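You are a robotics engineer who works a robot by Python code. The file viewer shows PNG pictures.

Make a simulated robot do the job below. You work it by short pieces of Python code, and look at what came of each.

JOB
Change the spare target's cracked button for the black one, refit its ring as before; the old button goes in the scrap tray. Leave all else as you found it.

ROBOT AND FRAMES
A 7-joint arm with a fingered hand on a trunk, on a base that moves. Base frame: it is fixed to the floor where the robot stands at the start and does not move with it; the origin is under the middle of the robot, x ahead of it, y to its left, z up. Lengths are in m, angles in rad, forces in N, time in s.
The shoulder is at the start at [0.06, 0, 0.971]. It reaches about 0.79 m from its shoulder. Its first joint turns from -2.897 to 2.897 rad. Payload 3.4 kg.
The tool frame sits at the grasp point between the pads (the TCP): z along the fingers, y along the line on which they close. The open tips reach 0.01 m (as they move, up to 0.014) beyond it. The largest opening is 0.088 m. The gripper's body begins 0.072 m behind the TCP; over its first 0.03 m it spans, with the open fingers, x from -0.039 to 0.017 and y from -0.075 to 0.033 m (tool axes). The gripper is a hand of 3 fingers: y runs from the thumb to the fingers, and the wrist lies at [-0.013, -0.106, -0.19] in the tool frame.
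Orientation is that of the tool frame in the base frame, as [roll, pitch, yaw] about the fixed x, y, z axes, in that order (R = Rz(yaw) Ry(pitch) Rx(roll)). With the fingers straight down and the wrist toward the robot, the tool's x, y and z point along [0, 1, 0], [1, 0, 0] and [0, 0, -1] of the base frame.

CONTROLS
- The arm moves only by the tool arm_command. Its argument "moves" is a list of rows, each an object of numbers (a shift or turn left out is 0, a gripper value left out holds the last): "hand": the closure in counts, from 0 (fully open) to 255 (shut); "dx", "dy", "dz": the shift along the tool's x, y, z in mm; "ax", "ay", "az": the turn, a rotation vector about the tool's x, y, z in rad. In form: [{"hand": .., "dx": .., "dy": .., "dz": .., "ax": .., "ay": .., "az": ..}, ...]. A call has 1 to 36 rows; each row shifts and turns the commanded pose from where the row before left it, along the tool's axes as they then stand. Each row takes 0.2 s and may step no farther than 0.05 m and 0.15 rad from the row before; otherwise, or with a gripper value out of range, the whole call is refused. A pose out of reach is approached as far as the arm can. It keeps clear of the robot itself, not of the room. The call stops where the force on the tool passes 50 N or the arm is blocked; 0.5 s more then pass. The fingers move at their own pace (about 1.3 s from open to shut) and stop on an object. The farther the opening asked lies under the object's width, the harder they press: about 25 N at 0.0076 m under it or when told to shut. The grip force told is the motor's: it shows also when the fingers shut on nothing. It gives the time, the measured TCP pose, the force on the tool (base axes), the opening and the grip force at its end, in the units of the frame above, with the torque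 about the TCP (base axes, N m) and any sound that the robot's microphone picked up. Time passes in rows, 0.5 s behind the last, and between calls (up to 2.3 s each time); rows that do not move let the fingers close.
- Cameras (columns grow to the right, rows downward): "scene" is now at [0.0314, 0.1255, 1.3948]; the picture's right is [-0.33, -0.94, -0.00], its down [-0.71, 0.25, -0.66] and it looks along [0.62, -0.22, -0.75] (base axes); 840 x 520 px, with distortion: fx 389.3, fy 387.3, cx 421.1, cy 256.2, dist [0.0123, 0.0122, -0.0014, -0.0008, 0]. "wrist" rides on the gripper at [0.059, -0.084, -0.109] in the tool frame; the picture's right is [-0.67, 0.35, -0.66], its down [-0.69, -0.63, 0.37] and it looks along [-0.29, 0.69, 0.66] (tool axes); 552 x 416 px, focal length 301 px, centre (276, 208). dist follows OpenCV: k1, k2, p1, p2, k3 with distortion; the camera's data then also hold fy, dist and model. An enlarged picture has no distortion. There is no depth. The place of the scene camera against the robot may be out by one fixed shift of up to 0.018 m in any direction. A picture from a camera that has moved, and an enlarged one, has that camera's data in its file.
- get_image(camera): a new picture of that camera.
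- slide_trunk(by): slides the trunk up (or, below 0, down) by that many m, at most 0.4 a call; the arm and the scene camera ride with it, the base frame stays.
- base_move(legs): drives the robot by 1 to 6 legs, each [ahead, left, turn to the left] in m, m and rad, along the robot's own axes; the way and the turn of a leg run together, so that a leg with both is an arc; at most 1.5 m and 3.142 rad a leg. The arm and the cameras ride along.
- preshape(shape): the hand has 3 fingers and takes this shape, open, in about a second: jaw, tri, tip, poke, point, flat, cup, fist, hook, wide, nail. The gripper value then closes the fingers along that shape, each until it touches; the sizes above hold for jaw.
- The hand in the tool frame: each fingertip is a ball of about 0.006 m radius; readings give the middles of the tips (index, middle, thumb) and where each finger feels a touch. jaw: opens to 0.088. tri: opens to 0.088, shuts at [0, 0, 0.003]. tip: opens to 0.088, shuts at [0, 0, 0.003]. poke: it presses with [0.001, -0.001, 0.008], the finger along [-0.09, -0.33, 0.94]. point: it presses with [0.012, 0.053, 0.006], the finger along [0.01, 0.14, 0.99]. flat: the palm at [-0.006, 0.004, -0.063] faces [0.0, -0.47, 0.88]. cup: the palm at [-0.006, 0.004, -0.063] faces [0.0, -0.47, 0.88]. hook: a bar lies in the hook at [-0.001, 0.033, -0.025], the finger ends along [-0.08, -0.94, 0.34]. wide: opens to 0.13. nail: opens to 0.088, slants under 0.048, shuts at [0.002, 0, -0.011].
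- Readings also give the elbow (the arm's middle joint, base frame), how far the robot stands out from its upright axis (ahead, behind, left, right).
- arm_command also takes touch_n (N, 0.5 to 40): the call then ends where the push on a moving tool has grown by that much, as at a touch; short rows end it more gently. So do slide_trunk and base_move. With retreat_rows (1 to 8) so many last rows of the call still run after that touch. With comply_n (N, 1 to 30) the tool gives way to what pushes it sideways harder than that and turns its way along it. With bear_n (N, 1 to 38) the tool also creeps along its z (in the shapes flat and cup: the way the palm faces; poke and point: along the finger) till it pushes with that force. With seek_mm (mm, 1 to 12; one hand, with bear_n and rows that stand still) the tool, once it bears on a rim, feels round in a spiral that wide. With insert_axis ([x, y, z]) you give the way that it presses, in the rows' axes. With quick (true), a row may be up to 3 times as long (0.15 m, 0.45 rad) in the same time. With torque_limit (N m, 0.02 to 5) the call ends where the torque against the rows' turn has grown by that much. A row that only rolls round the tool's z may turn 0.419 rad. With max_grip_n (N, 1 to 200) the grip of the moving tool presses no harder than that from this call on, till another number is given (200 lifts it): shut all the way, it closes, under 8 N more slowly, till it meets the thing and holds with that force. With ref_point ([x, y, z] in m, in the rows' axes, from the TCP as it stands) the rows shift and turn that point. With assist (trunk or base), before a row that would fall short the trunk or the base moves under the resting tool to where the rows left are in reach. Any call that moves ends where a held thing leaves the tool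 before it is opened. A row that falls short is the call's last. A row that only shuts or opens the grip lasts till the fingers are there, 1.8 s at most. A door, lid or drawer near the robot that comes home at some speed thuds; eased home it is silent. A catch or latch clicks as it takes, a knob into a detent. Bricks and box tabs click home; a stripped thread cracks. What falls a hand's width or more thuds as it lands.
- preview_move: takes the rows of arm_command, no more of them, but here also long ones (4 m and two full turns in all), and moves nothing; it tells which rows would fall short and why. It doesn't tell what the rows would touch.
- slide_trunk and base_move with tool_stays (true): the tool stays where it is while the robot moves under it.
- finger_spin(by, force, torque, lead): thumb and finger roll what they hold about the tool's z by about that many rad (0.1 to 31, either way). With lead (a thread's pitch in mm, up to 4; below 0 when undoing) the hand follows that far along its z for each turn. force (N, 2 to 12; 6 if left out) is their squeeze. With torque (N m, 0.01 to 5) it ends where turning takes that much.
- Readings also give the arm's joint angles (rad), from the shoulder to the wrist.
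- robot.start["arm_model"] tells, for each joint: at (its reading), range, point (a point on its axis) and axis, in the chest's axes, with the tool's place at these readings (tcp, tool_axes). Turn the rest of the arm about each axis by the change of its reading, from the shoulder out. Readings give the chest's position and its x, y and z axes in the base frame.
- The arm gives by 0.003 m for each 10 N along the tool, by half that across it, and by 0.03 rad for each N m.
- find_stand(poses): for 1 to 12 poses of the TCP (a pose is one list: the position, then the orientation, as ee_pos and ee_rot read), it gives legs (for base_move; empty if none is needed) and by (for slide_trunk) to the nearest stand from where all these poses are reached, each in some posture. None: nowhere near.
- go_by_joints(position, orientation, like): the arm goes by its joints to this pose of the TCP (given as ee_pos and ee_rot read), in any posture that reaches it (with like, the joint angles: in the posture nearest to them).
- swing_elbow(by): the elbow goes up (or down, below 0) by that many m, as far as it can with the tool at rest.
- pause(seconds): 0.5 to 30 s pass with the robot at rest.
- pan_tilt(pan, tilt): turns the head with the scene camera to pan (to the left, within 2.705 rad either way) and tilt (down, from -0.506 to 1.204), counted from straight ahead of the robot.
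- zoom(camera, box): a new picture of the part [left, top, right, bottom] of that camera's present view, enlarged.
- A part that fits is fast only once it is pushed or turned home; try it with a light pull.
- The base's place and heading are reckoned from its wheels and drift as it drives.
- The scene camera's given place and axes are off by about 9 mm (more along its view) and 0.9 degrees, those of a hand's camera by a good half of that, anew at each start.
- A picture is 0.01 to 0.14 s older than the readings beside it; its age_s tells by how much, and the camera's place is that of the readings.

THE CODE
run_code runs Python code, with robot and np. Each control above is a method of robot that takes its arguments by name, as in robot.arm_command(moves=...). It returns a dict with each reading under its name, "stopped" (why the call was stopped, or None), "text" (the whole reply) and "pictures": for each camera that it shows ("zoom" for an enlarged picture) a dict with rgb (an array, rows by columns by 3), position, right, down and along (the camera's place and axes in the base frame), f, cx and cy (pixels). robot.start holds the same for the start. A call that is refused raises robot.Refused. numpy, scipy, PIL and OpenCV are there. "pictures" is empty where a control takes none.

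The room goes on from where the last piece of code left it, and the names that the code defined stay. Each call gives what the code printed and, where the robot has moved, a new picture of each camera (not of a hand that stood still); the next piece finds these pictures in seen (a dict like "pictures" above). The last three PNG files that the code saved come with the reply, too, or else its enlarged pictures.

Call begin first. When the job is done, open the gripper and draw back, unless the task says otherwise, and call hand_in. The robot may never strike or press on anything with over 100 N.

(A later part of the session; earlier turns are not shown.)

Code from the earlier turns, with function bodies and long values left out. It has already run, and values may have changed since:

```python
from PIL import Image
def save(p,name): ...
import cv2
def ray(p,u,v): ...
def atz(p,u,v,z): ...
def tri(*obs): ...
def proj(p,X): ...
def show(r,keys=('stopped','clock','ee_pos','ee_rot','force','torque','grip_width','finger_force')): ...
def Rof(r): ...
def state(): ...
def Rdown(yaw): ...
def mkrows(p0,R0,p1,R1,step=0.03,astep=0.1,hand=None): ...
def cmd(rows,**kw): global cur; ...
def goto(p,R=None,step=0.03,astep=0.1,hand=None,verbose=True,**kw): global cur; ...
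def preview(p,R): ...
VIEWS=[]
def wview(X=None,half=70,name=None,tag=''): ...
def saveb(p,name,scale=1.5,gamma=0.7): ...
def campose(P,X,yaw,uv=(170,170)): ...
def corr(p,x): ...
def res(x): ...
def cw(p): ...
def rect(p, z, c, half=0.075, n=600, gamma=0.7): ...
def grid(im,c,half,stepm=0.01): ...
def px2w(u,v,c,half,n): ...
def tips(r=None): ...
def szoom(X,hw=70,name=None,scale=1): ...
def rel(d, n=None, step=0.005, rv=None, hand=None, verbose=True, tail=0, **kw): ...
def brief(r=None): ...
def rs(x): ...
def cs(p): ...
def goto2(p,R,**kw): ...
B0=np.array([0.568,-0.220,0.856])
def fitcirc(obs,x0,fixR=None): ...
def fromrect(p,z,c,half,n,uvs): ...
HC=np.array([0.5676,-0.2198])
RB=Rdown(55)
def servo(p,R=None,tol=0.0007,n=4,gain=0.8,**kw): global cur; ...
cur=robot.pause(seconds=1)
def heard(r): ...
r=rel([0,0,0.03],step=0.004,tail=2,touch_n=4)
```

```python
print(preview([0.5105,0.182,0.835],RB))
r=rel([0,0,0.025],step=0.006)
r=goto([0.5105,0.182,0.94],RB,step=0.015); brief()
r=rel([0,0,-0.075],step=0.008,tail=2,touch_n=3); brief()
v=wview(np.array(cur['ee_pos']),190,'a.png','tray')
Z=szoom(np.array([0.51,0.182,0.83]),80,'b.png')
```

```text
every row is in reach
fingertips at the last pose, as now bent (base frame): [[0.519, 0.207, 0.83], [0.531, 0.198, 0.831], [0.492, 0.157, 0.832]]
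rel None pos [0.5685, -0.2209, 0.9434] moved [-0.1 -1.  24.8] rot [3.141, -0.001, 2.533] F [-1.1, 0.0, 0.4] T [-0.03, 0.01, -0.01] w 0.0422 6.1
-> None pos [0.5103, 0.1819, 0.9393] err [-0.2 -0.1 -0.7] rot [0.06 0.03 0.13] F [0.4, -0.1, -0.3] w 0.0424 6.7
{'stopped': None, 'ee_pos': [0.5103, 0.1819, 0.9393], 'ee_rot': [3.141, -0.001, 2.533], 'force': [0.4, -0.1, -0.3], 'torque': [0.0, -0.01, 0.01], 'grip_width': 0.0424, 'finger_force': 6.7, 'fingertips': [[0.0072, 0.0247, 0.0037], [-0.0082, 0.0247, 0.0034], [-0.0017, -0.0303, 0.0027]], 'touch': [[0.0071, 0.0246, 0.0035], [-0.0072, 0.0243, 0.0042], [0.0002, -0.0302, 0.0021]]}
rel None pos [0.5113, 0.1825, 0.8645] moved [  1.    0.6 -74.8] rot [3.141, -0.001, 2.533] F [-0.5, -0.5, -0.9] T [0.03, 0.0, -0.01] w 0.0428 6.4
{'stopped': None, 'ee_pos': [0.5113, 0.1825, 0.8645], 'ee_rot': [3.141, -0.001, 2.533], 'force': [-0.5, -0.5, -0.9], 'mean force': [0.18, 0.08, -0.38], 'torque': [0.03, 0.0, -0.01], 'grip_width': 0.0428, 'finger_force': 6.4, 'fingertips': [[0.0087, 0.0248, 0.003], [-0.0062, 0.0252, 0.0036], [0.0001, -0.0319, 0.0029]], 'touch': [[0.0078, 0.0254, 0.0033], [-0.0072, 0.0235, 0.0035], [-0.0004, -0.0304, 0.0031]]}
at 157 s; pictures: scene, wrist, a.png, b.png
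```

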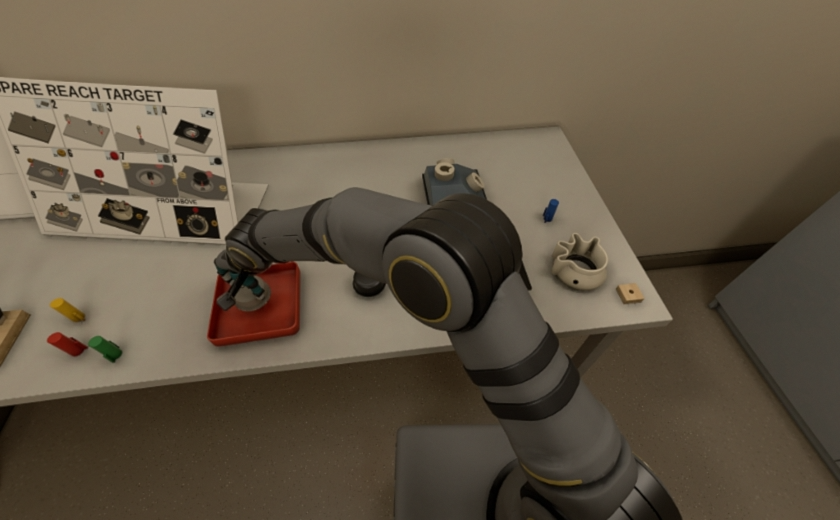

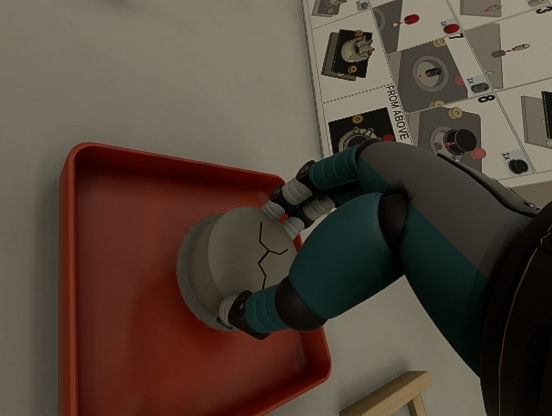

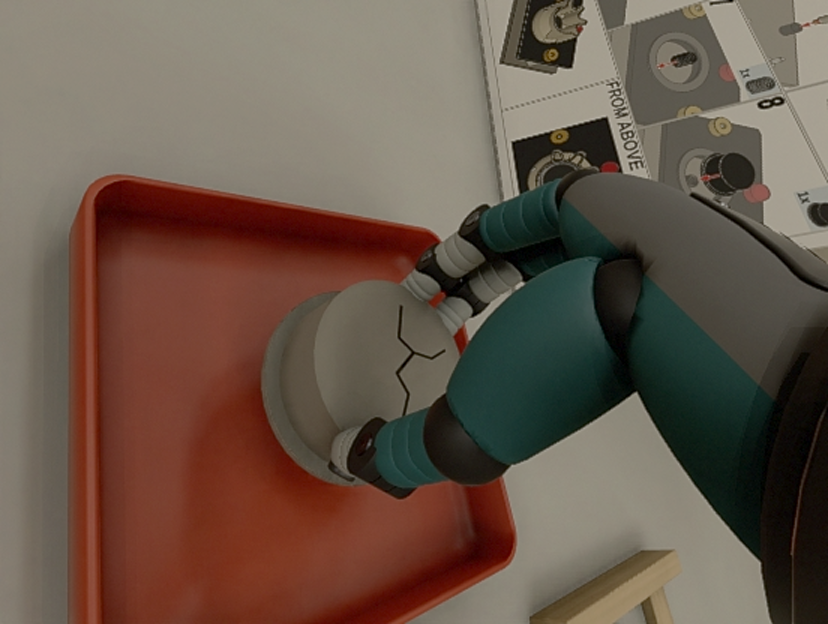

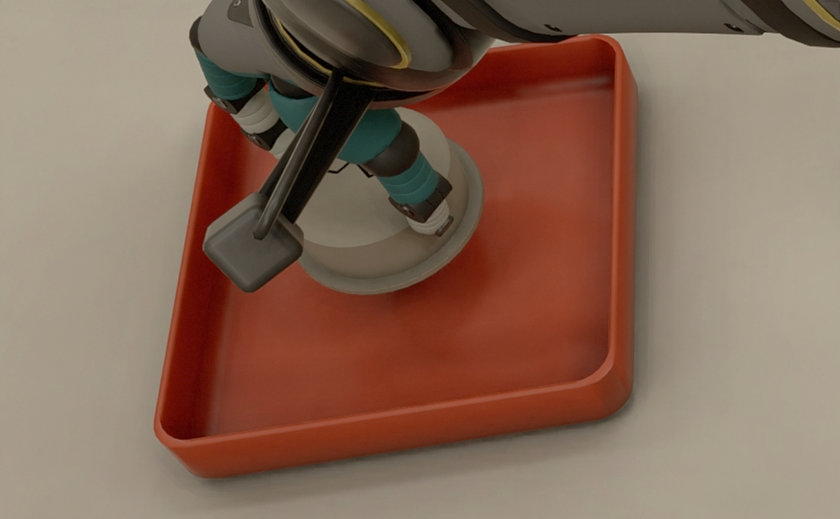

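```python
r=rel([0,0,-0.018],step=0.003,tail=2,touch_n=2.5)
if not r['stopped']:
    r=rel([0,0,-0.018],step=0.0012,tail=2,touch_n=2.5)
cur=robot.pause(seconds=1); brief()
Ztray_touch=cur['ee_pos'][2]
if r['stopped'] or cur['mean force'][2]>1.5:
    r=cmd([{'hand':55}]); brief(); print(heard(r))
    r=rel([0,0,0.03],step=0.006,tail=1,touch_n=4)
    r=rel([0,0,0.07],step=0.02,tail=1)
v=wview(np.array([0.51,0.182,0.82]),150,'a.png','tray')
Z=szoom(np.array([0.51,0.182,0.83]),80,'b.png')
```

```text
rel None pos [0.5091, 0.1838, 0.8464] moved [ -2.2   1.3 -18.1] rot [3.141, -0.001, 2.533] F [0.9, 0.2, 0.8] T [-0.01, -0.03, 0.01] w 0.0428 6.3
rel stopped in row 11: the force on the tool changed by as much as was asked; the commanded pose now lies on the row's line, as far along as the tool got pos [0.5114, 0.1837, 0.839] moved [ 2.3 -0.1 -7.4] rot [3.141, -0.003, 2.533] F [0.1, 0.0, 0.3] T [0.0, 0.02, -0.02] w 0.0424 5.9
{'stopped': None, 'ee_pos': [0.5114, 0.1837, 0.8391], 'ee_rot': [3.141, -0.003, 2.533], 'force': [-0.9, 0.8, -0.1], 'mean force': [0.05, 0.06, 0.27], 'torque': [0.0, 0.02, -0.01], 'grip_width': 0.0424, 'finger_force': 6.3, 'fingertips': [[0.0075, 0.0245, 0.0036], [-0.0062, 0.0252, 0.0036], [-0.001, -0.0314, 0.0025]], 'touch': [[0.0065, 0.0255, 0.0042], [-0.0056, 0.0242, 0.005], [-0.0001, -0.0302, 0.0025]]}
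{'stopped': None, 'ee_pos': [0.5115, 0.1837, 0.839], 'ee_rot': [3.141, -0.001, 2.533], 'force': [0.2, -0.1, -0.1], 'mean force': [0.14, 0.06, 0.4], 'torque': [-0.02, -0.03, 0.0], 'grip_width': 0.0688, 'finger_force': 0.0, 'fingertips': [[0.0078, 0.0398, 0.004], [-0.0067, 0.0403, 0.0025], [0.0005, -0.041, 0.0019]]}
[]
rel None pos [0.5087, 0.1838, 0.8687] moved [-2.8  0.1 29.7] rot [3.141, -0.001, 2.533] F [-0.2, 0.0, -0.4] T [0.02, 0.01, 0.01] w 0.0688 0.1
rel None pos [0.5092, 0.1826, 0.9389] moved [ 0.5 -1.2 70.2] rot [3.141, -0.001, 2.533] F [0.5, 0.2, -0.5] T [-0.03, 0.0, 0.01] w 0.0689 0.0
at 167 s; pictures: scene, wrist, a.png, b.png
```

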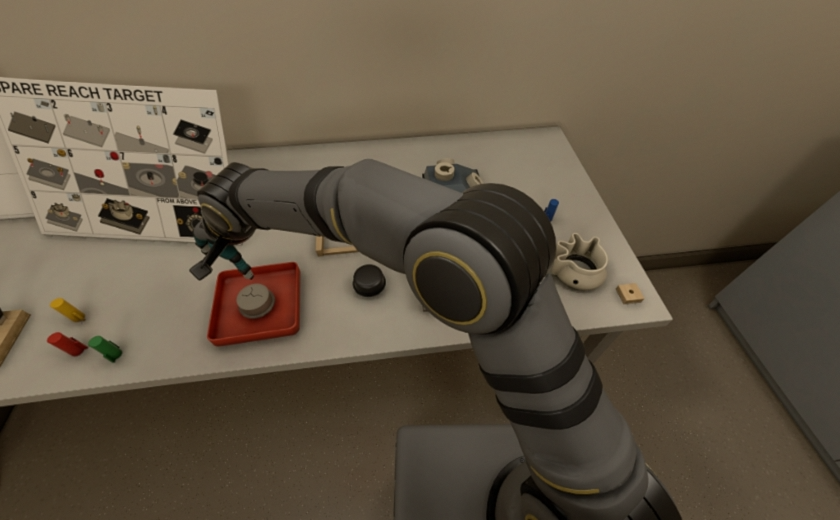

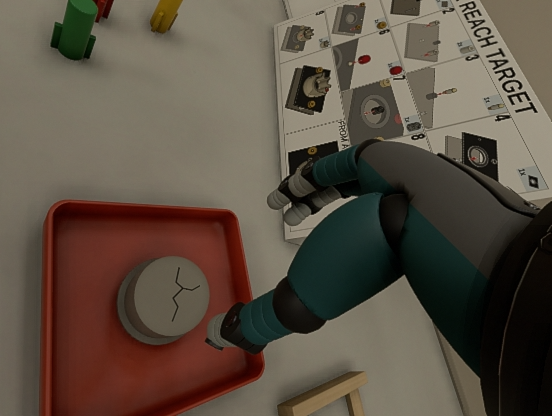

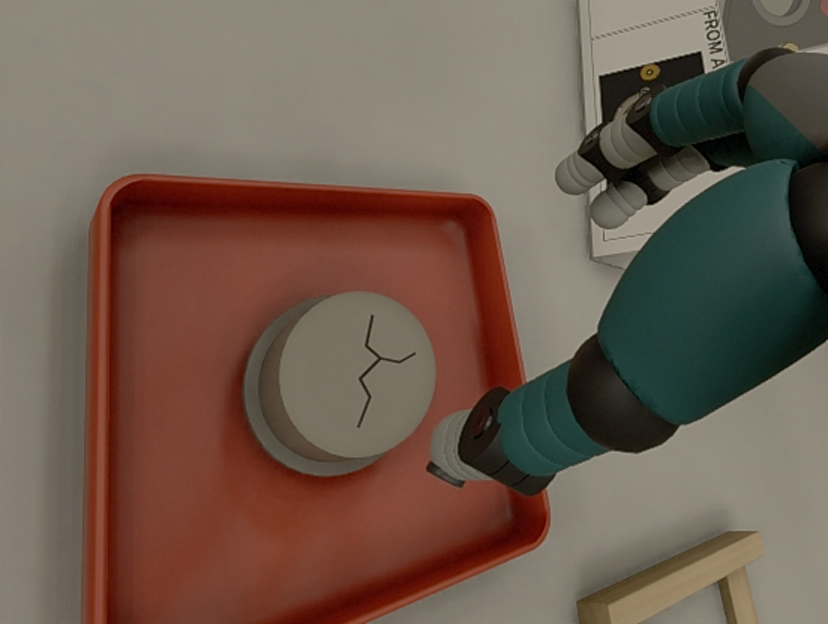

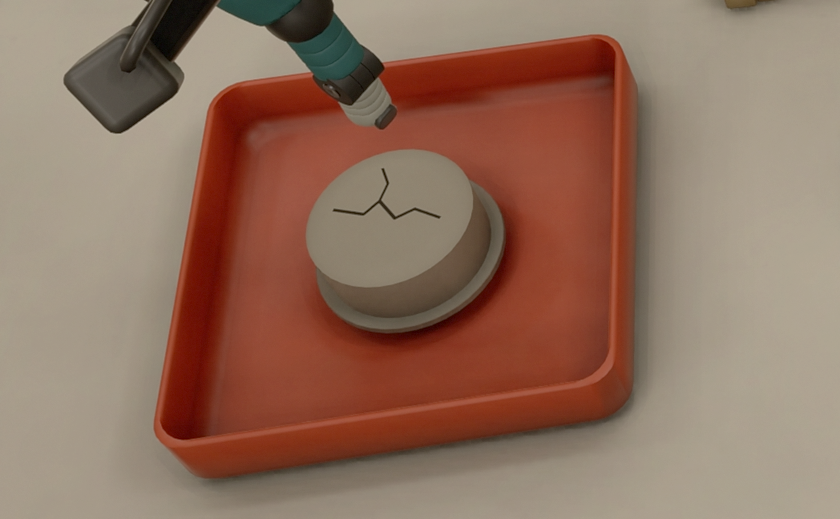

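```python
goto([0.56,-0.10,1.0],Rdown(55))
p,R,a=campose([0.568,-0.220,1.12],B0,45,(135,215))
goto(p,R); cur=state()
VS=wview(B0,65,None,'top_spring')
a=grid(rect(cw(VS['Z']),0.836,HC,0.045,900),HC,0.045); Image.fromarray(a).save('a.png')
SZs=szoom(np.array([*HC,0.84]),40,'b.png')
```

```text
-> None pos [0.5589, -0.1015, 1.0009] err [-1.1 -1.5  0.9] rot [0.22 0.06 0.24] F [0.2, 0.0, 0.5] w 0.0689 0.1
-> None pos [0.6274, -0.2456, 0.9843] err [1.  1.  0.9] rot [-0.32  0.17 -0.56] F [0.2, 1.0, -0.2] w 0.0689 0.1
at 173 s; pictures: scene, wrist, a.png, b.png
```

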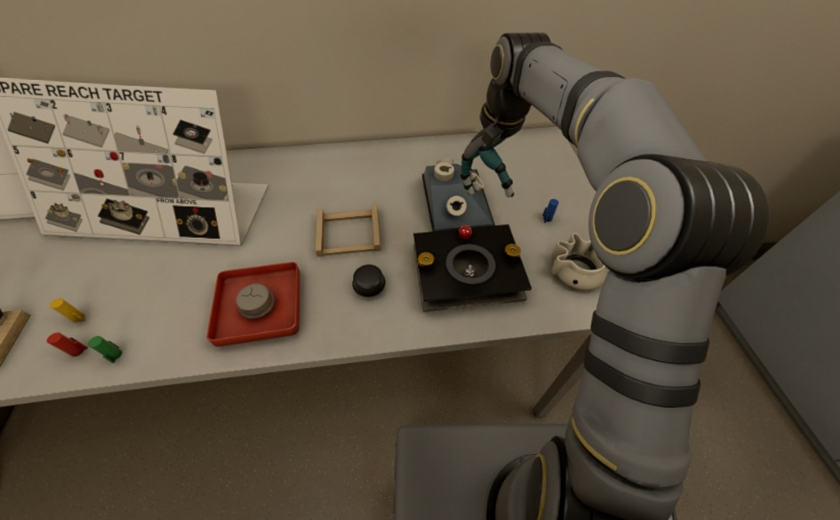

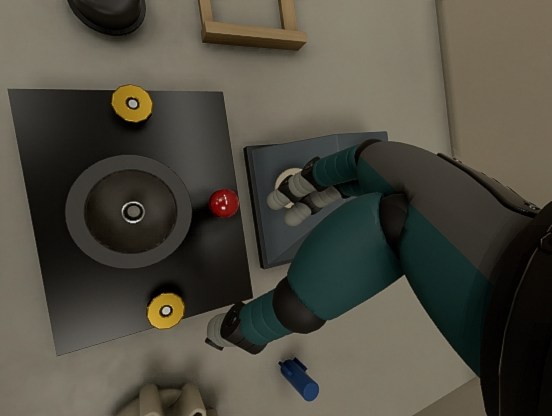

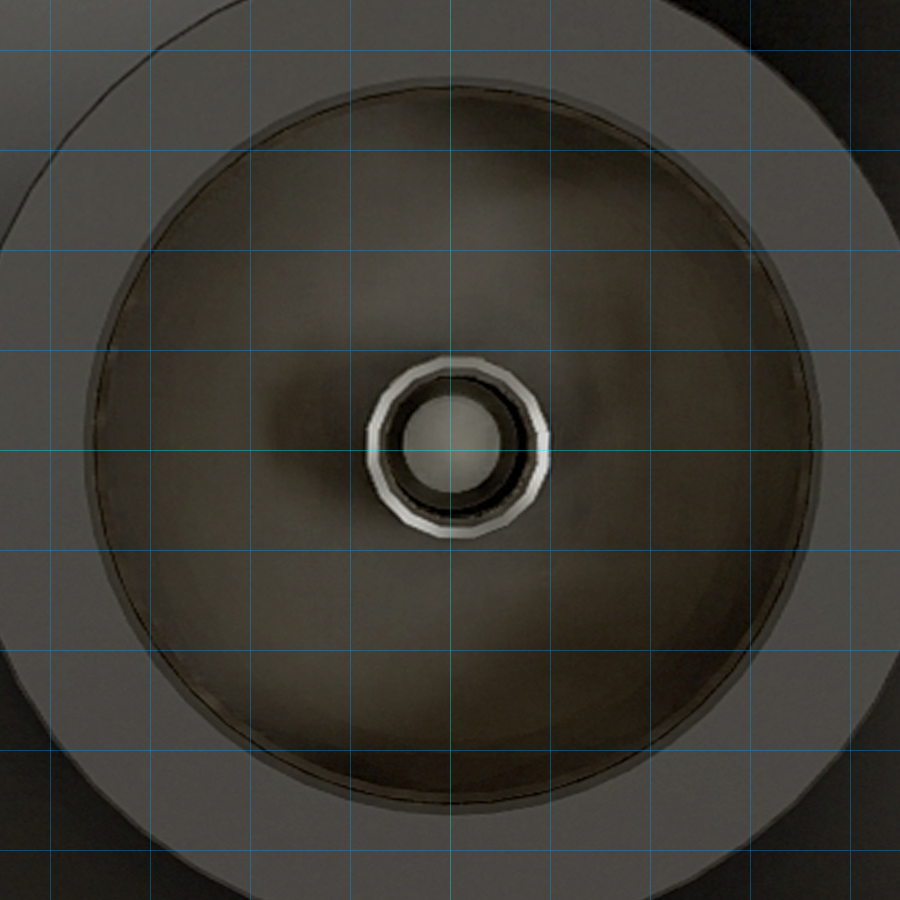

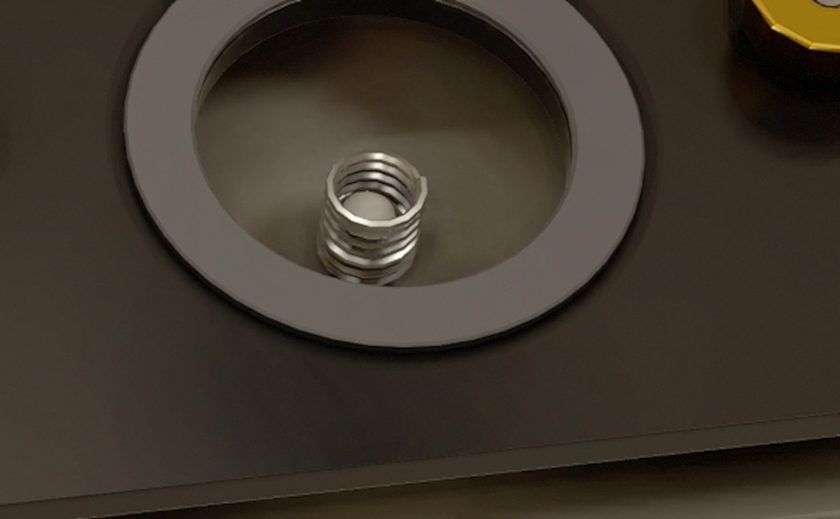

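```python
SP=np.array([0.5679,-0.2204]); BK=np.array([0.5542,-0.0236])
goto([0.58,-0.12,0.99],RB)
goto([*BK,0.90],RB)
servo([*BK,0.855],RB,touch_n=4)
v=wview(np.array([*BK,0.83]),120,None,'hover_blk')
def overlay(p,circles,name,scale=2,pts=[]):
    im=(255*(p['rgb']/255.)**0.6).astype(np.uint8); im=cv2.resize(im,None,fx=scale,fy=scale,interpolation=cv2.INTER_CUBIC)
    th=np.linspace(0,2*np.pi,72)
    for c,rad,col in circles:
        P=np.array(c)+rad*np.stack([np.cos(th),np.sin(th),0*th],1)
        for u,w in proj(p,P): cv2.circle(im,(int(round((u)*scale)),int(round((w)*scale))),1,col,-1)
    for X in pts:
        u,w=proj(p,X)[0]; cv2.circle(im,(int(u*scale),int(w*scale)),3,(255,0,0),-1)
    Image.fromarray(im).save(name)
overlay(cw(v['Z']),[([*BK,0.8326],0.028,(0,255,0)),([*BK,0.8108],0.0327,(255,255,0))],'a.png')
Z=szoom(np.array([*BK,0.83]),55,'b.png')
```

```text
-> None pos [0.5788, -0.1202, 0.9866] err [-1.2 -0.2 -3.4] rot [-0.16 -0.59  0.42] F [0.0, -0.2, -0.2] w 0.0689 0.0
-> None pos [0.5546, -0.0235, 0.9019] err [0.4 0.1 1.9] rot [-0.2   0.07 -0.21] F [-0.5, 0.2, -0.4] w 0.0689 0.1
servo 1 [0.5539, -0.0237, 0.8556] err [-0.3 -0.1  0.6] F [0.01, 0.14, 0.14]
at 178 s; pictures: scene, wrist, a.png, b.png
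```

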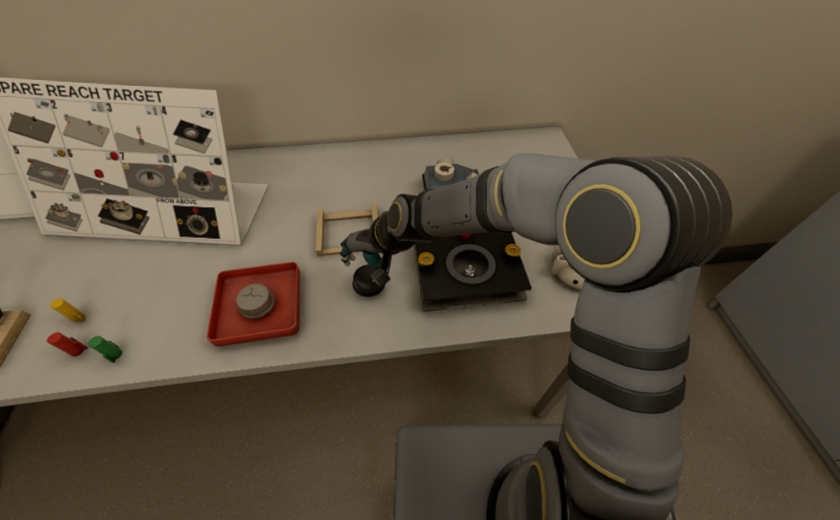

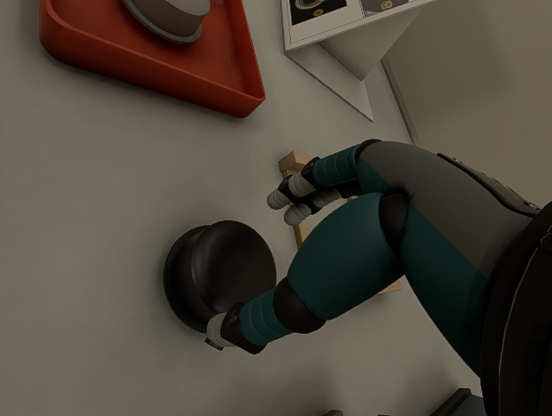

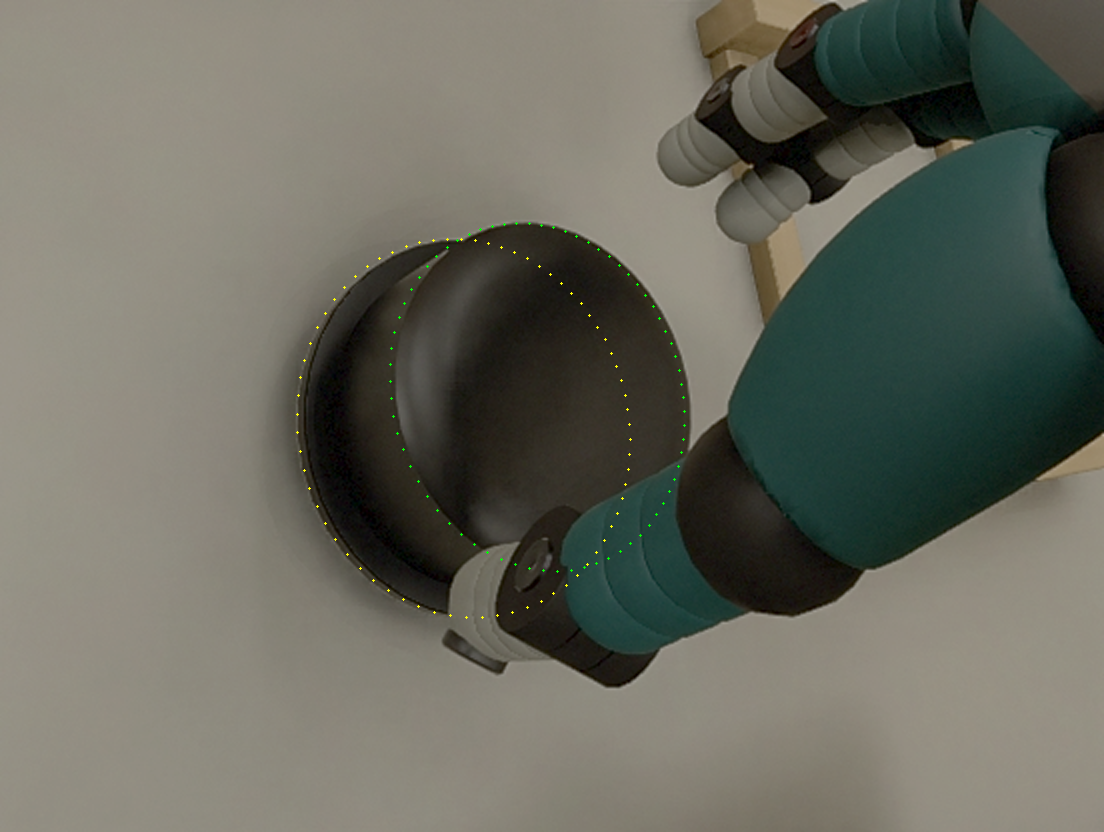

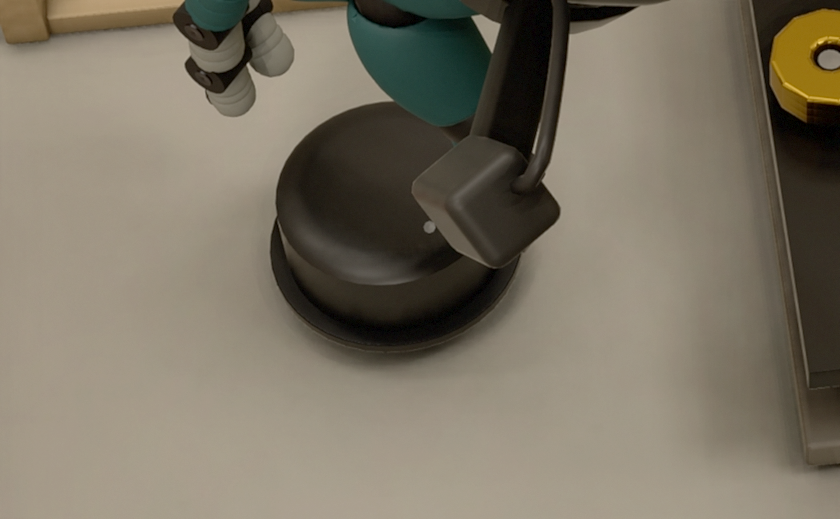

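```python
tgt=np.array([*BK,0.832])+0.001*RB[:,1]
r=rel(tgt+[0,0,0.003]-np.array(cur['ee_pos']),step=0.004,tail=2,touch_n=4)
servo(tgt,RB,tol=0.0008,n=6,gain=0.6)
r=cmd([{'hand':85}],max_grip_n=6); brief()
r=cmd([{'hand':255},{'hand':255},{'hand':255}],max_grip_n=6); brief()
cur=robot.pause(seconds=1); brief(); print(tips())
v=wview(np.array([*BK,0.83]),120,None,'grip_blk')
overlay(cw(v['Z']),[([*BK,0.8326],0.028,(0,255,0)),([*BK,0.8108],0.0327,(255,255,0))],'a.png')
Z=szoom(np.array([*BK,0.83]),55,'b.png')
```

```text
rel None pos [0.5548, -0.0225, 0.8357] moved [  0.9   1.2 -19.9] rot [-3.139, 0.001, 2.527] F [0.2, 0.2, -0.8] T [-0.01, 0.03, 0.03] w 0.0689 0.0
servo 5 [0.5554, -0.022, 0.8317] err [ 0.6  0.8 -0.3] F [0.02, -0.54, 0.24]
{'stopped': None, 'ee_pos': [0.5553, -0.022, 0.8317], 'ee_rot': [-3.139, 0.001, 2.527], 'force': [0.1, 0.2, -0.2], 'mean force': [-0.15, -0.08, -0.22], 'torque': [-0.02, -0.02, -0.02], 'grip_width': 0.0582, 'finger_force': 0.1, 'fingertips': [[0.0065, 0.0351, 0.0041], [-0.0064, 0.0347, 0.0032], [-0.0007, -0.0348, 0.0018]]}
{'stopped': None, 'ee_pos': [0.5553, -0.022, 0.8318], 'ee_rot': [-3.138, 0.001, 2.527], 'force': [0.7, 0.3, -0.7], 'mean force': [0.05, 0.14, 0.14], 'torque': [-0.01, 0.01, 0.02], 'grip_width': 0.0521, 'finger_force': 5.8, 'fingertips': [[0.0082, 0.0318, 0.0037], [-0.0071, 0.0311, 0.0031], [0.0005, -0.031, 0.0027]], 'touch': [[0.0069, 0.0285, 0.0036], [-0.0064, 0.028, 0.0029], [-0.0001, -0.0272, 0.0024]]}
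{'stopped': None, 'ee_pos': [0.5553, -0.022, 0.8318], 'ee_rot': [-3.138, 0.001, 2.527], 'force': [0.0, 0.2, 0.3], 'mean force': [-0.12, -0.06, 0.15], 'torque': [-0.01, -0.03, -0.02], 'grip_width': 0.0521, 'finger_force': 6.7, 'fingertips': [[0.0082, 0.0318, 0.0037], [-0.0071, 0.0311, 0.0031], [0.0005, -0.031, 0.0027]], 'touch': [[0.0071, 0.0283, 0.0041], [-0.0055, 0.0285, 0.0023], [0.0002, -0.0275, 0.0027]]}
[[ 0.5669  0.0087  0.828 ]
 [ 0.579  -0.0007  0.8286]
 [ 0.537  -0.047   0.8292]]
at 188 s; pictures: scene, wrist, a.png, b.png
```

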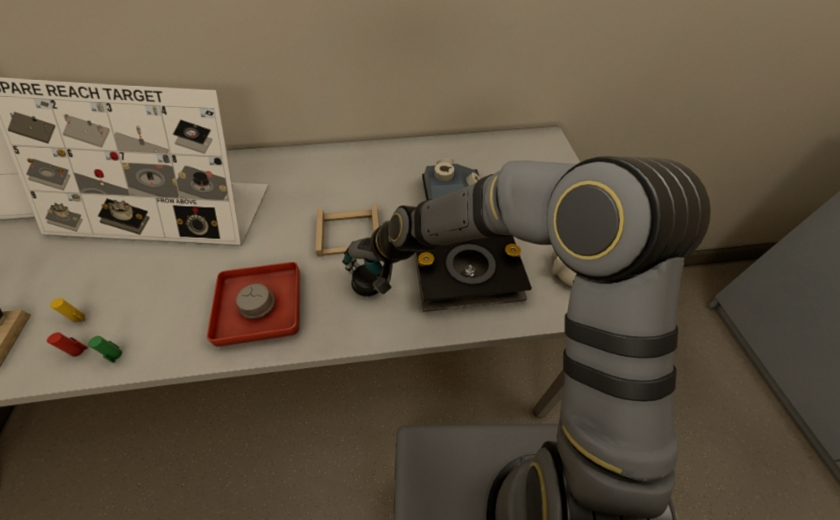

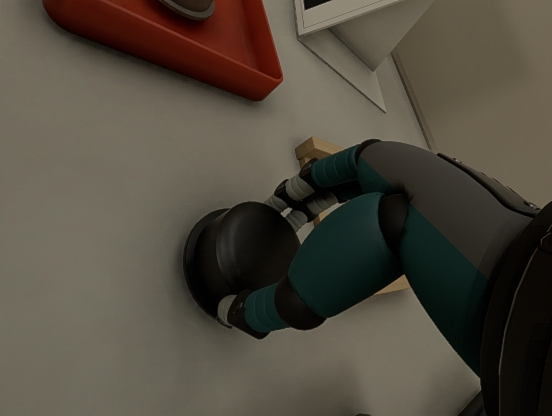

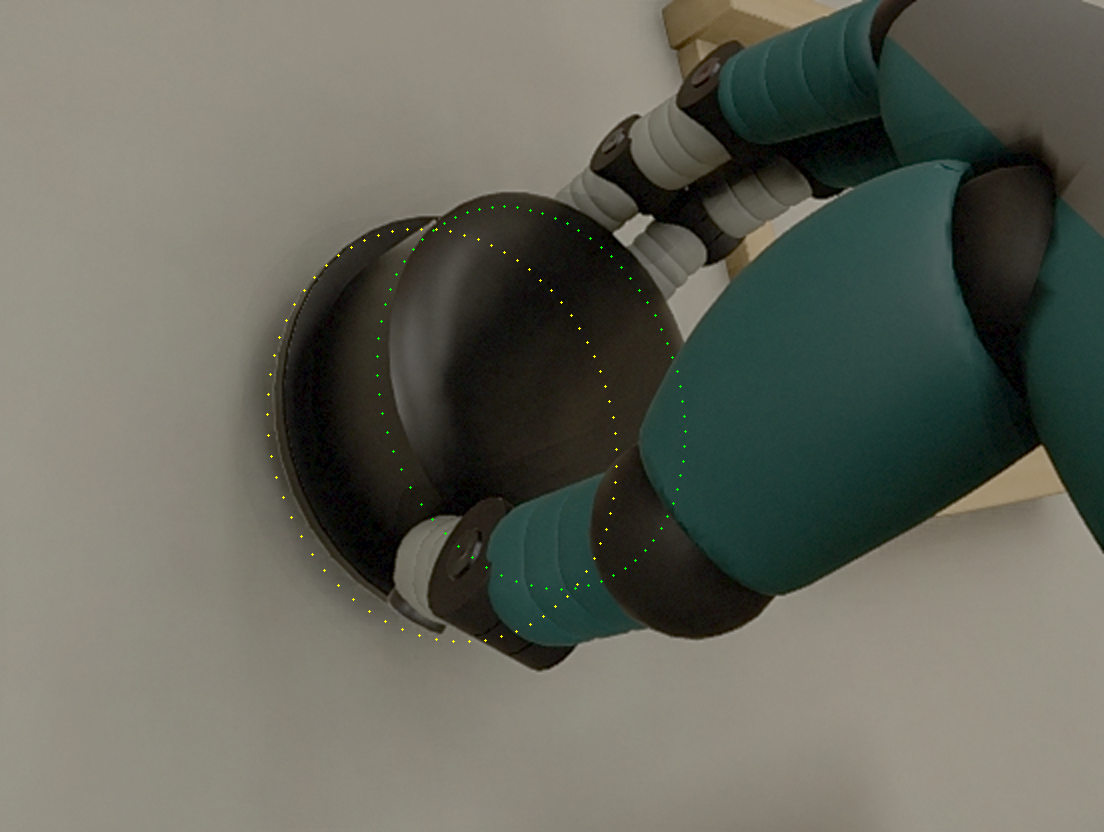

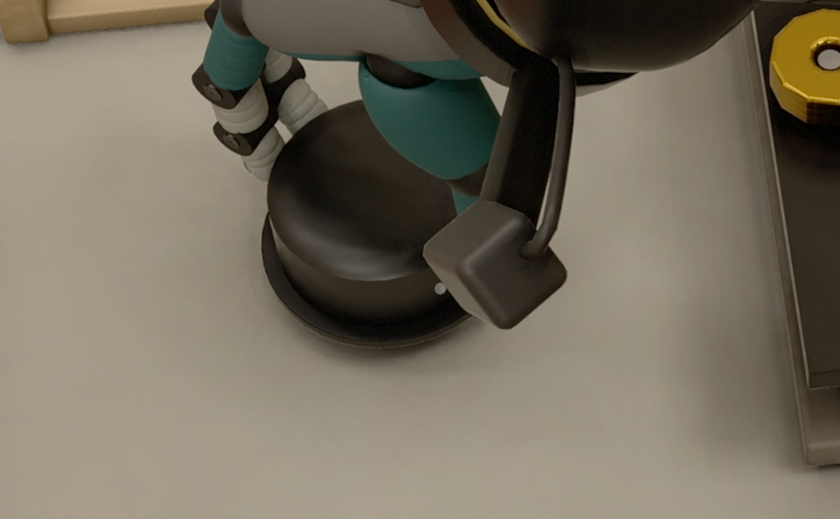

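```python
r=rel([0,0,0.012],step=0.003,tail=2); brief()
r=rel([0,0,0.09],step=0.012,tail=2); brief()
VH0=wview(np.array(cur['ee_pos'])-[0,0,0.008],100,None,'inhand_blk')
r=goto([*SP,0.93],RB,step=0.012)
servo([*SP,0.905],RB,tol=0.0008,n=5,gain=0.6,touch_n=3); brief()
VH=wview(np.array(cur['ee_pos'])-[0,0,0.015],120,None,'inhand_blk2')
P=np.array(cur['ee_pos'])
overlay(cw(VH['Z']),[(P+[0,0,0.0008],0.028,(0,255,0)),(P+[0,0,-0.021],0.0327,(255,255,0)),([0.568,-0.2201,0.8525],0.0347,(0,255,255))],'a.png')
ZH=szoom(np.array([*SP,0.875]),55,None)
overlay(cs(ZH),[(P+[0,0,0.0008],0.028,(0,255,0)),(P+[0,0,-0.021],0.0327,(255,255,0)),([0.568,-0.2201,0.8525],0.0347,(0,255,255))],'b.png',scale=1.5)
```

```text
rel None pos [0.5551, -0.0218, 0.843] moved [-0.2  0.2 11.2] rot [-3.139, 0.001, 2.527] F [0.3, -0.1, -0.7] T [-0.04, -0.02, 0.01] w 0.052 5.7
{'stopped': None, 'ee_pos': [0.5551, -0.0218, 0.843], 'ee_rot': [-3.139, 0.001, 2.527], 'force': [0.3, -0.1, -0.7], 'mean force': [-0.16, -0.11, -0.63], 'torque': [-0.04, -0.02, 0.01], 'grip_width': 0.052, 'finger_force': 5.7, 'fingertips': [[0.0082, 0.0318, 0.0037], [-0.0071, 0.0311, 0.0031], [0.0005, -0.031, 0.0027]], 'touch': [[0.0065, 0.0286, 0.0038], [-0.0055, 0.0277, 0.0033], [0.0002, -0.0272, 0.0029]]}
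rel None pos [0.5545, -0.023, 0.9335] moved [-0.6 -1.2 90.5] rot [-3.134, -0.006, 2.527] F [0.0, -0.1, -0.4] T [0.01, 0.0, 0.02] w 0.0521 6.2
{'stopped': None, 'ee_pos': [0.5545, -0.023, 0.9335], 'ee_rot': [-3.134, -0.006, 2.527], 'force': [0.0, -0.1, -0.4], 'mean force': [-0.43, -0.56, -0.23], 'torque': [0.01, 0.0, 0.02], 'grip_width': 0.0521, 'finger_force': 6.2, 'fingertips': [[0.0082, 0.0318, 0.0037], [-0.0071, 0.0311, 0.0031], [0.0005, -0.031, 0.0027]], 'touch': [[0.0066, 0.0281, 0.004], [-0.0058, 0.0281, 0.0037], [0.0008, -0.0266, 0.0034]]}
-> None pos [0.5676, -0.2202, 0.93] err [-0.3  0.2  0. ] rot [ 0.52 -0.02 -0.16] F [-0.2, 1.4, -0.3] w 0.0516 5.9
servo 4 [0.5683, -0.2199, 0.9055] err [0.4 0.5 0.5] F [-0.38, 0.21, -1.09]
{'stopped': None, 'ee_pos': [0.5683, -0.2199, 0.9055], 'ee_rot': [-3.139, -0.001, 2.529], 'force': [0.4, 0.4, 0.0], 'mean force': [-0.38, 0.21, -1.09], 'torque': [-0.02, 0.04, 0.02], 'grip_width': 0.0504, 'finger_force': 6.1, 'fingertips': [[0.0074, 0.0311, 0.0038], [-0.0077, 0.0315, 0.004], [0.0, -0.0326, 0.0029]], 'touch': [[0.0074, 0.0284, 0.0049], [-0.0055, 0.0281, 0.0043], [0.0007, -0.0268, 0.0022]]}
at 200 s; pictures: scene, wrist, a.png, b.png
```

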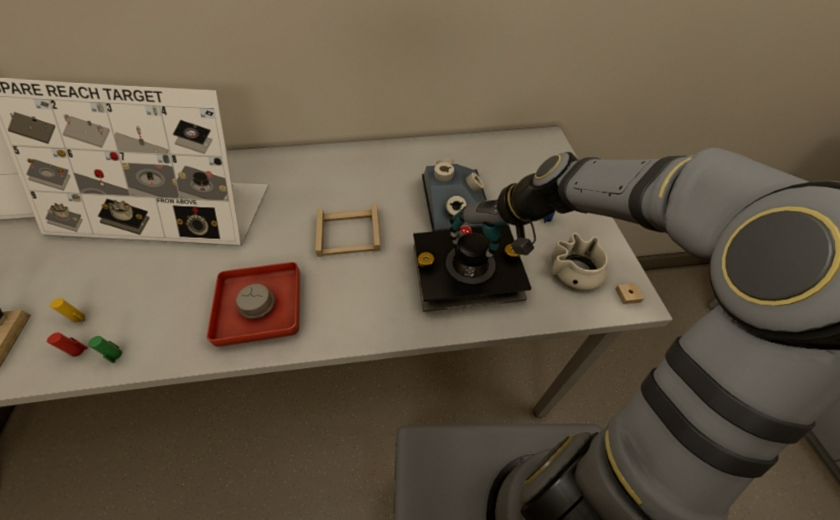

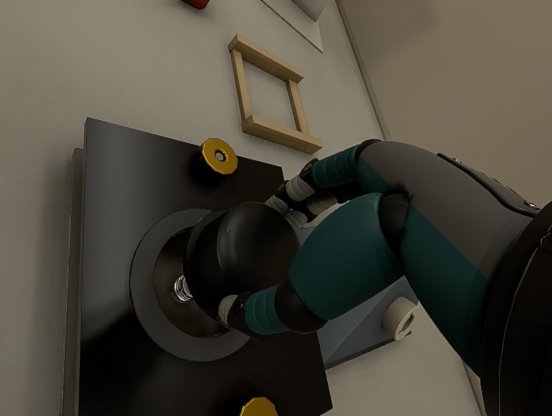

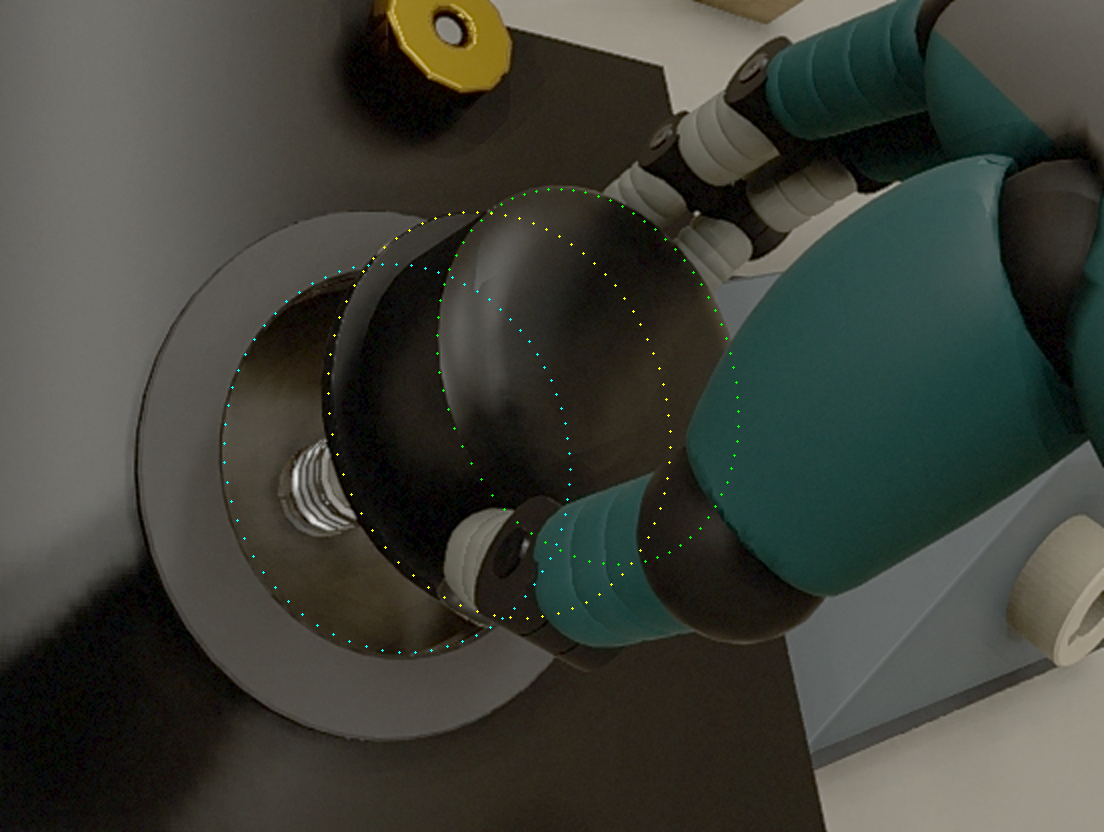

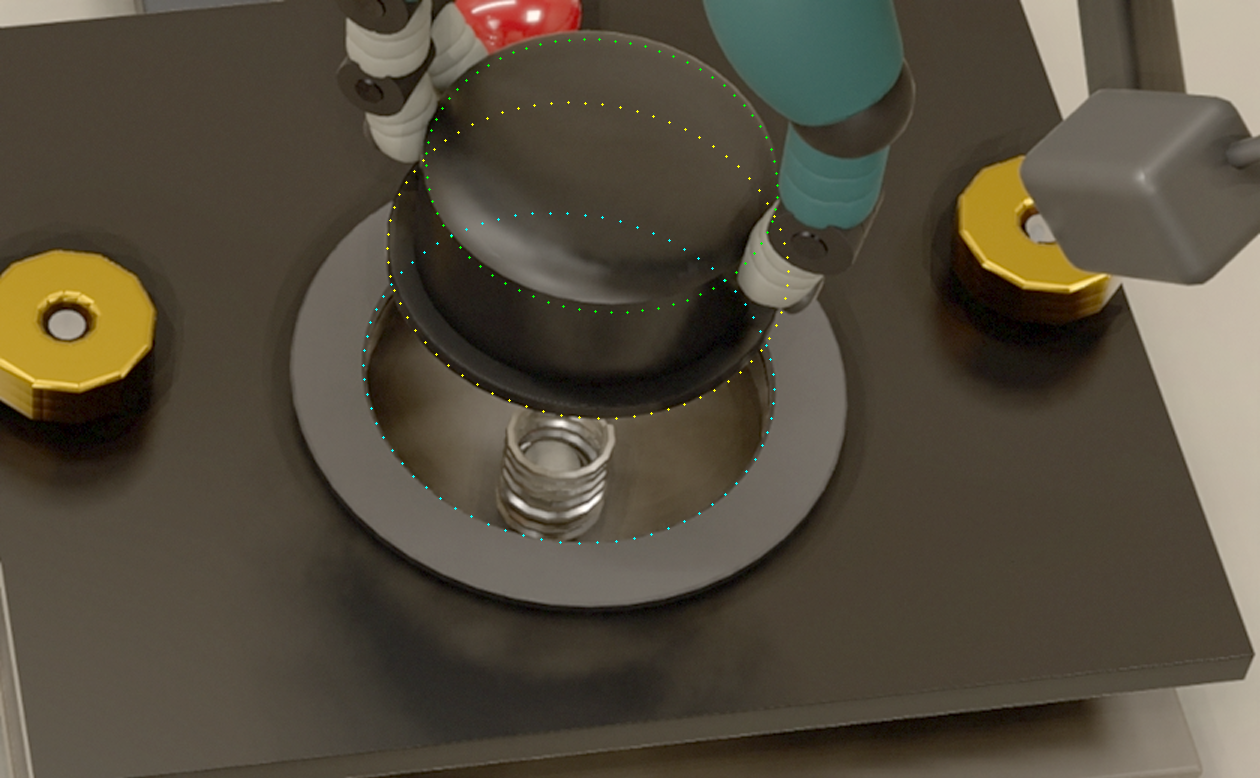

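```python
SPt=np.array([0.5676,-0.2204])
def descend(xy,z,R=None,dz=0.004,fmax=2.5,gain=0.5,verbose=True):
    global cur
    while cur['ee_pos'][2]>z+0.0007:
        e=np.array(xy)-np.array(cur['ee_pos'][:2]); d=min(dz,cur['ee_pos'][2]-z)
        r=rel([*(e*gain),-d],step=0.0015,tail=2,verbose=False,touch_n=fmax)
        if verbose: print(r['ee_pos'],np.round((np.array(r['ee_pos'][:2])-xy)*1000,1),r.get('mean force',r['force']),r['torque'],heard(r),(r['stopped'] or '')[:30])
        if r['stopped'] or r.get('mean force',[0,0,0])[2]>fmax: return False
    return True
ok=descend(SPt,0.882,dz=0.008)
if ok: ok=descend(SPt,0.870,dz=0.003)
VH=wview(np.array(cur['ee_pos'])-[0,0,0.015],120,None,'ins')
P=np.array(cur['ee_pos'])
overlay(cw(VH['Z']),[(P+[0,0,0.0008],0.028,(0,255,0)),(P+[0,0,-0.021],0.0327,(255,255,0)),([0.568,-0.2201,0.8525],0.0347,(0,255,255))],'a.png')
ZH=szoom(np.array([*SP,0.86]),50,'b.png',1.5)
```

```text
[0.5677, -0.2208, 0.8979] [ 0.1 -0.4] [-0.47, -0.19, 0.01] [0.02, 0.0, 0.0] [] 
[0.5677, -0.2212, 0.8895] [ 0.1 -0.8] [0.29, -0.18, -0.15] [0.01, 0.04, 0.0] [] 
[0.5678, -0.2198, 0.8834] [0.2 0.6] [0.03, 0.19, -0.43] [0.02, 0.0, -0.01] [] 
[0.5693, -0.2205, 0.8814] [ 1.7 -0.1] [-0.47, -0.11, -0.64] [-0.01, 0.02, 0.03] [] 
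[0.5667, -0.2213, 0.8788] [-0.9 -0.9] [0.27, -0.49, -0.49] [0.02, -0.01, 0.0] [] 
[0.567, -0.2202, 0.8752] [-0.6  0.2] [0.26, -0.17, -0.19] [-0.01, -0.03, 0.0] [] 
[0.5682, -0.2201, 0.8727] [0.6 0.3] [0.28, 0.0, -0.74] [-0.02, -0.01, -0.01] [] 
[0.566, -0.2211, 0.869] [-1.6 -0.7] [0.61, -0.29, -0.38] [-0.03, 0.01, 0.02] []
at 211 s; pictures: scene, wrist, a.png, b.png
```

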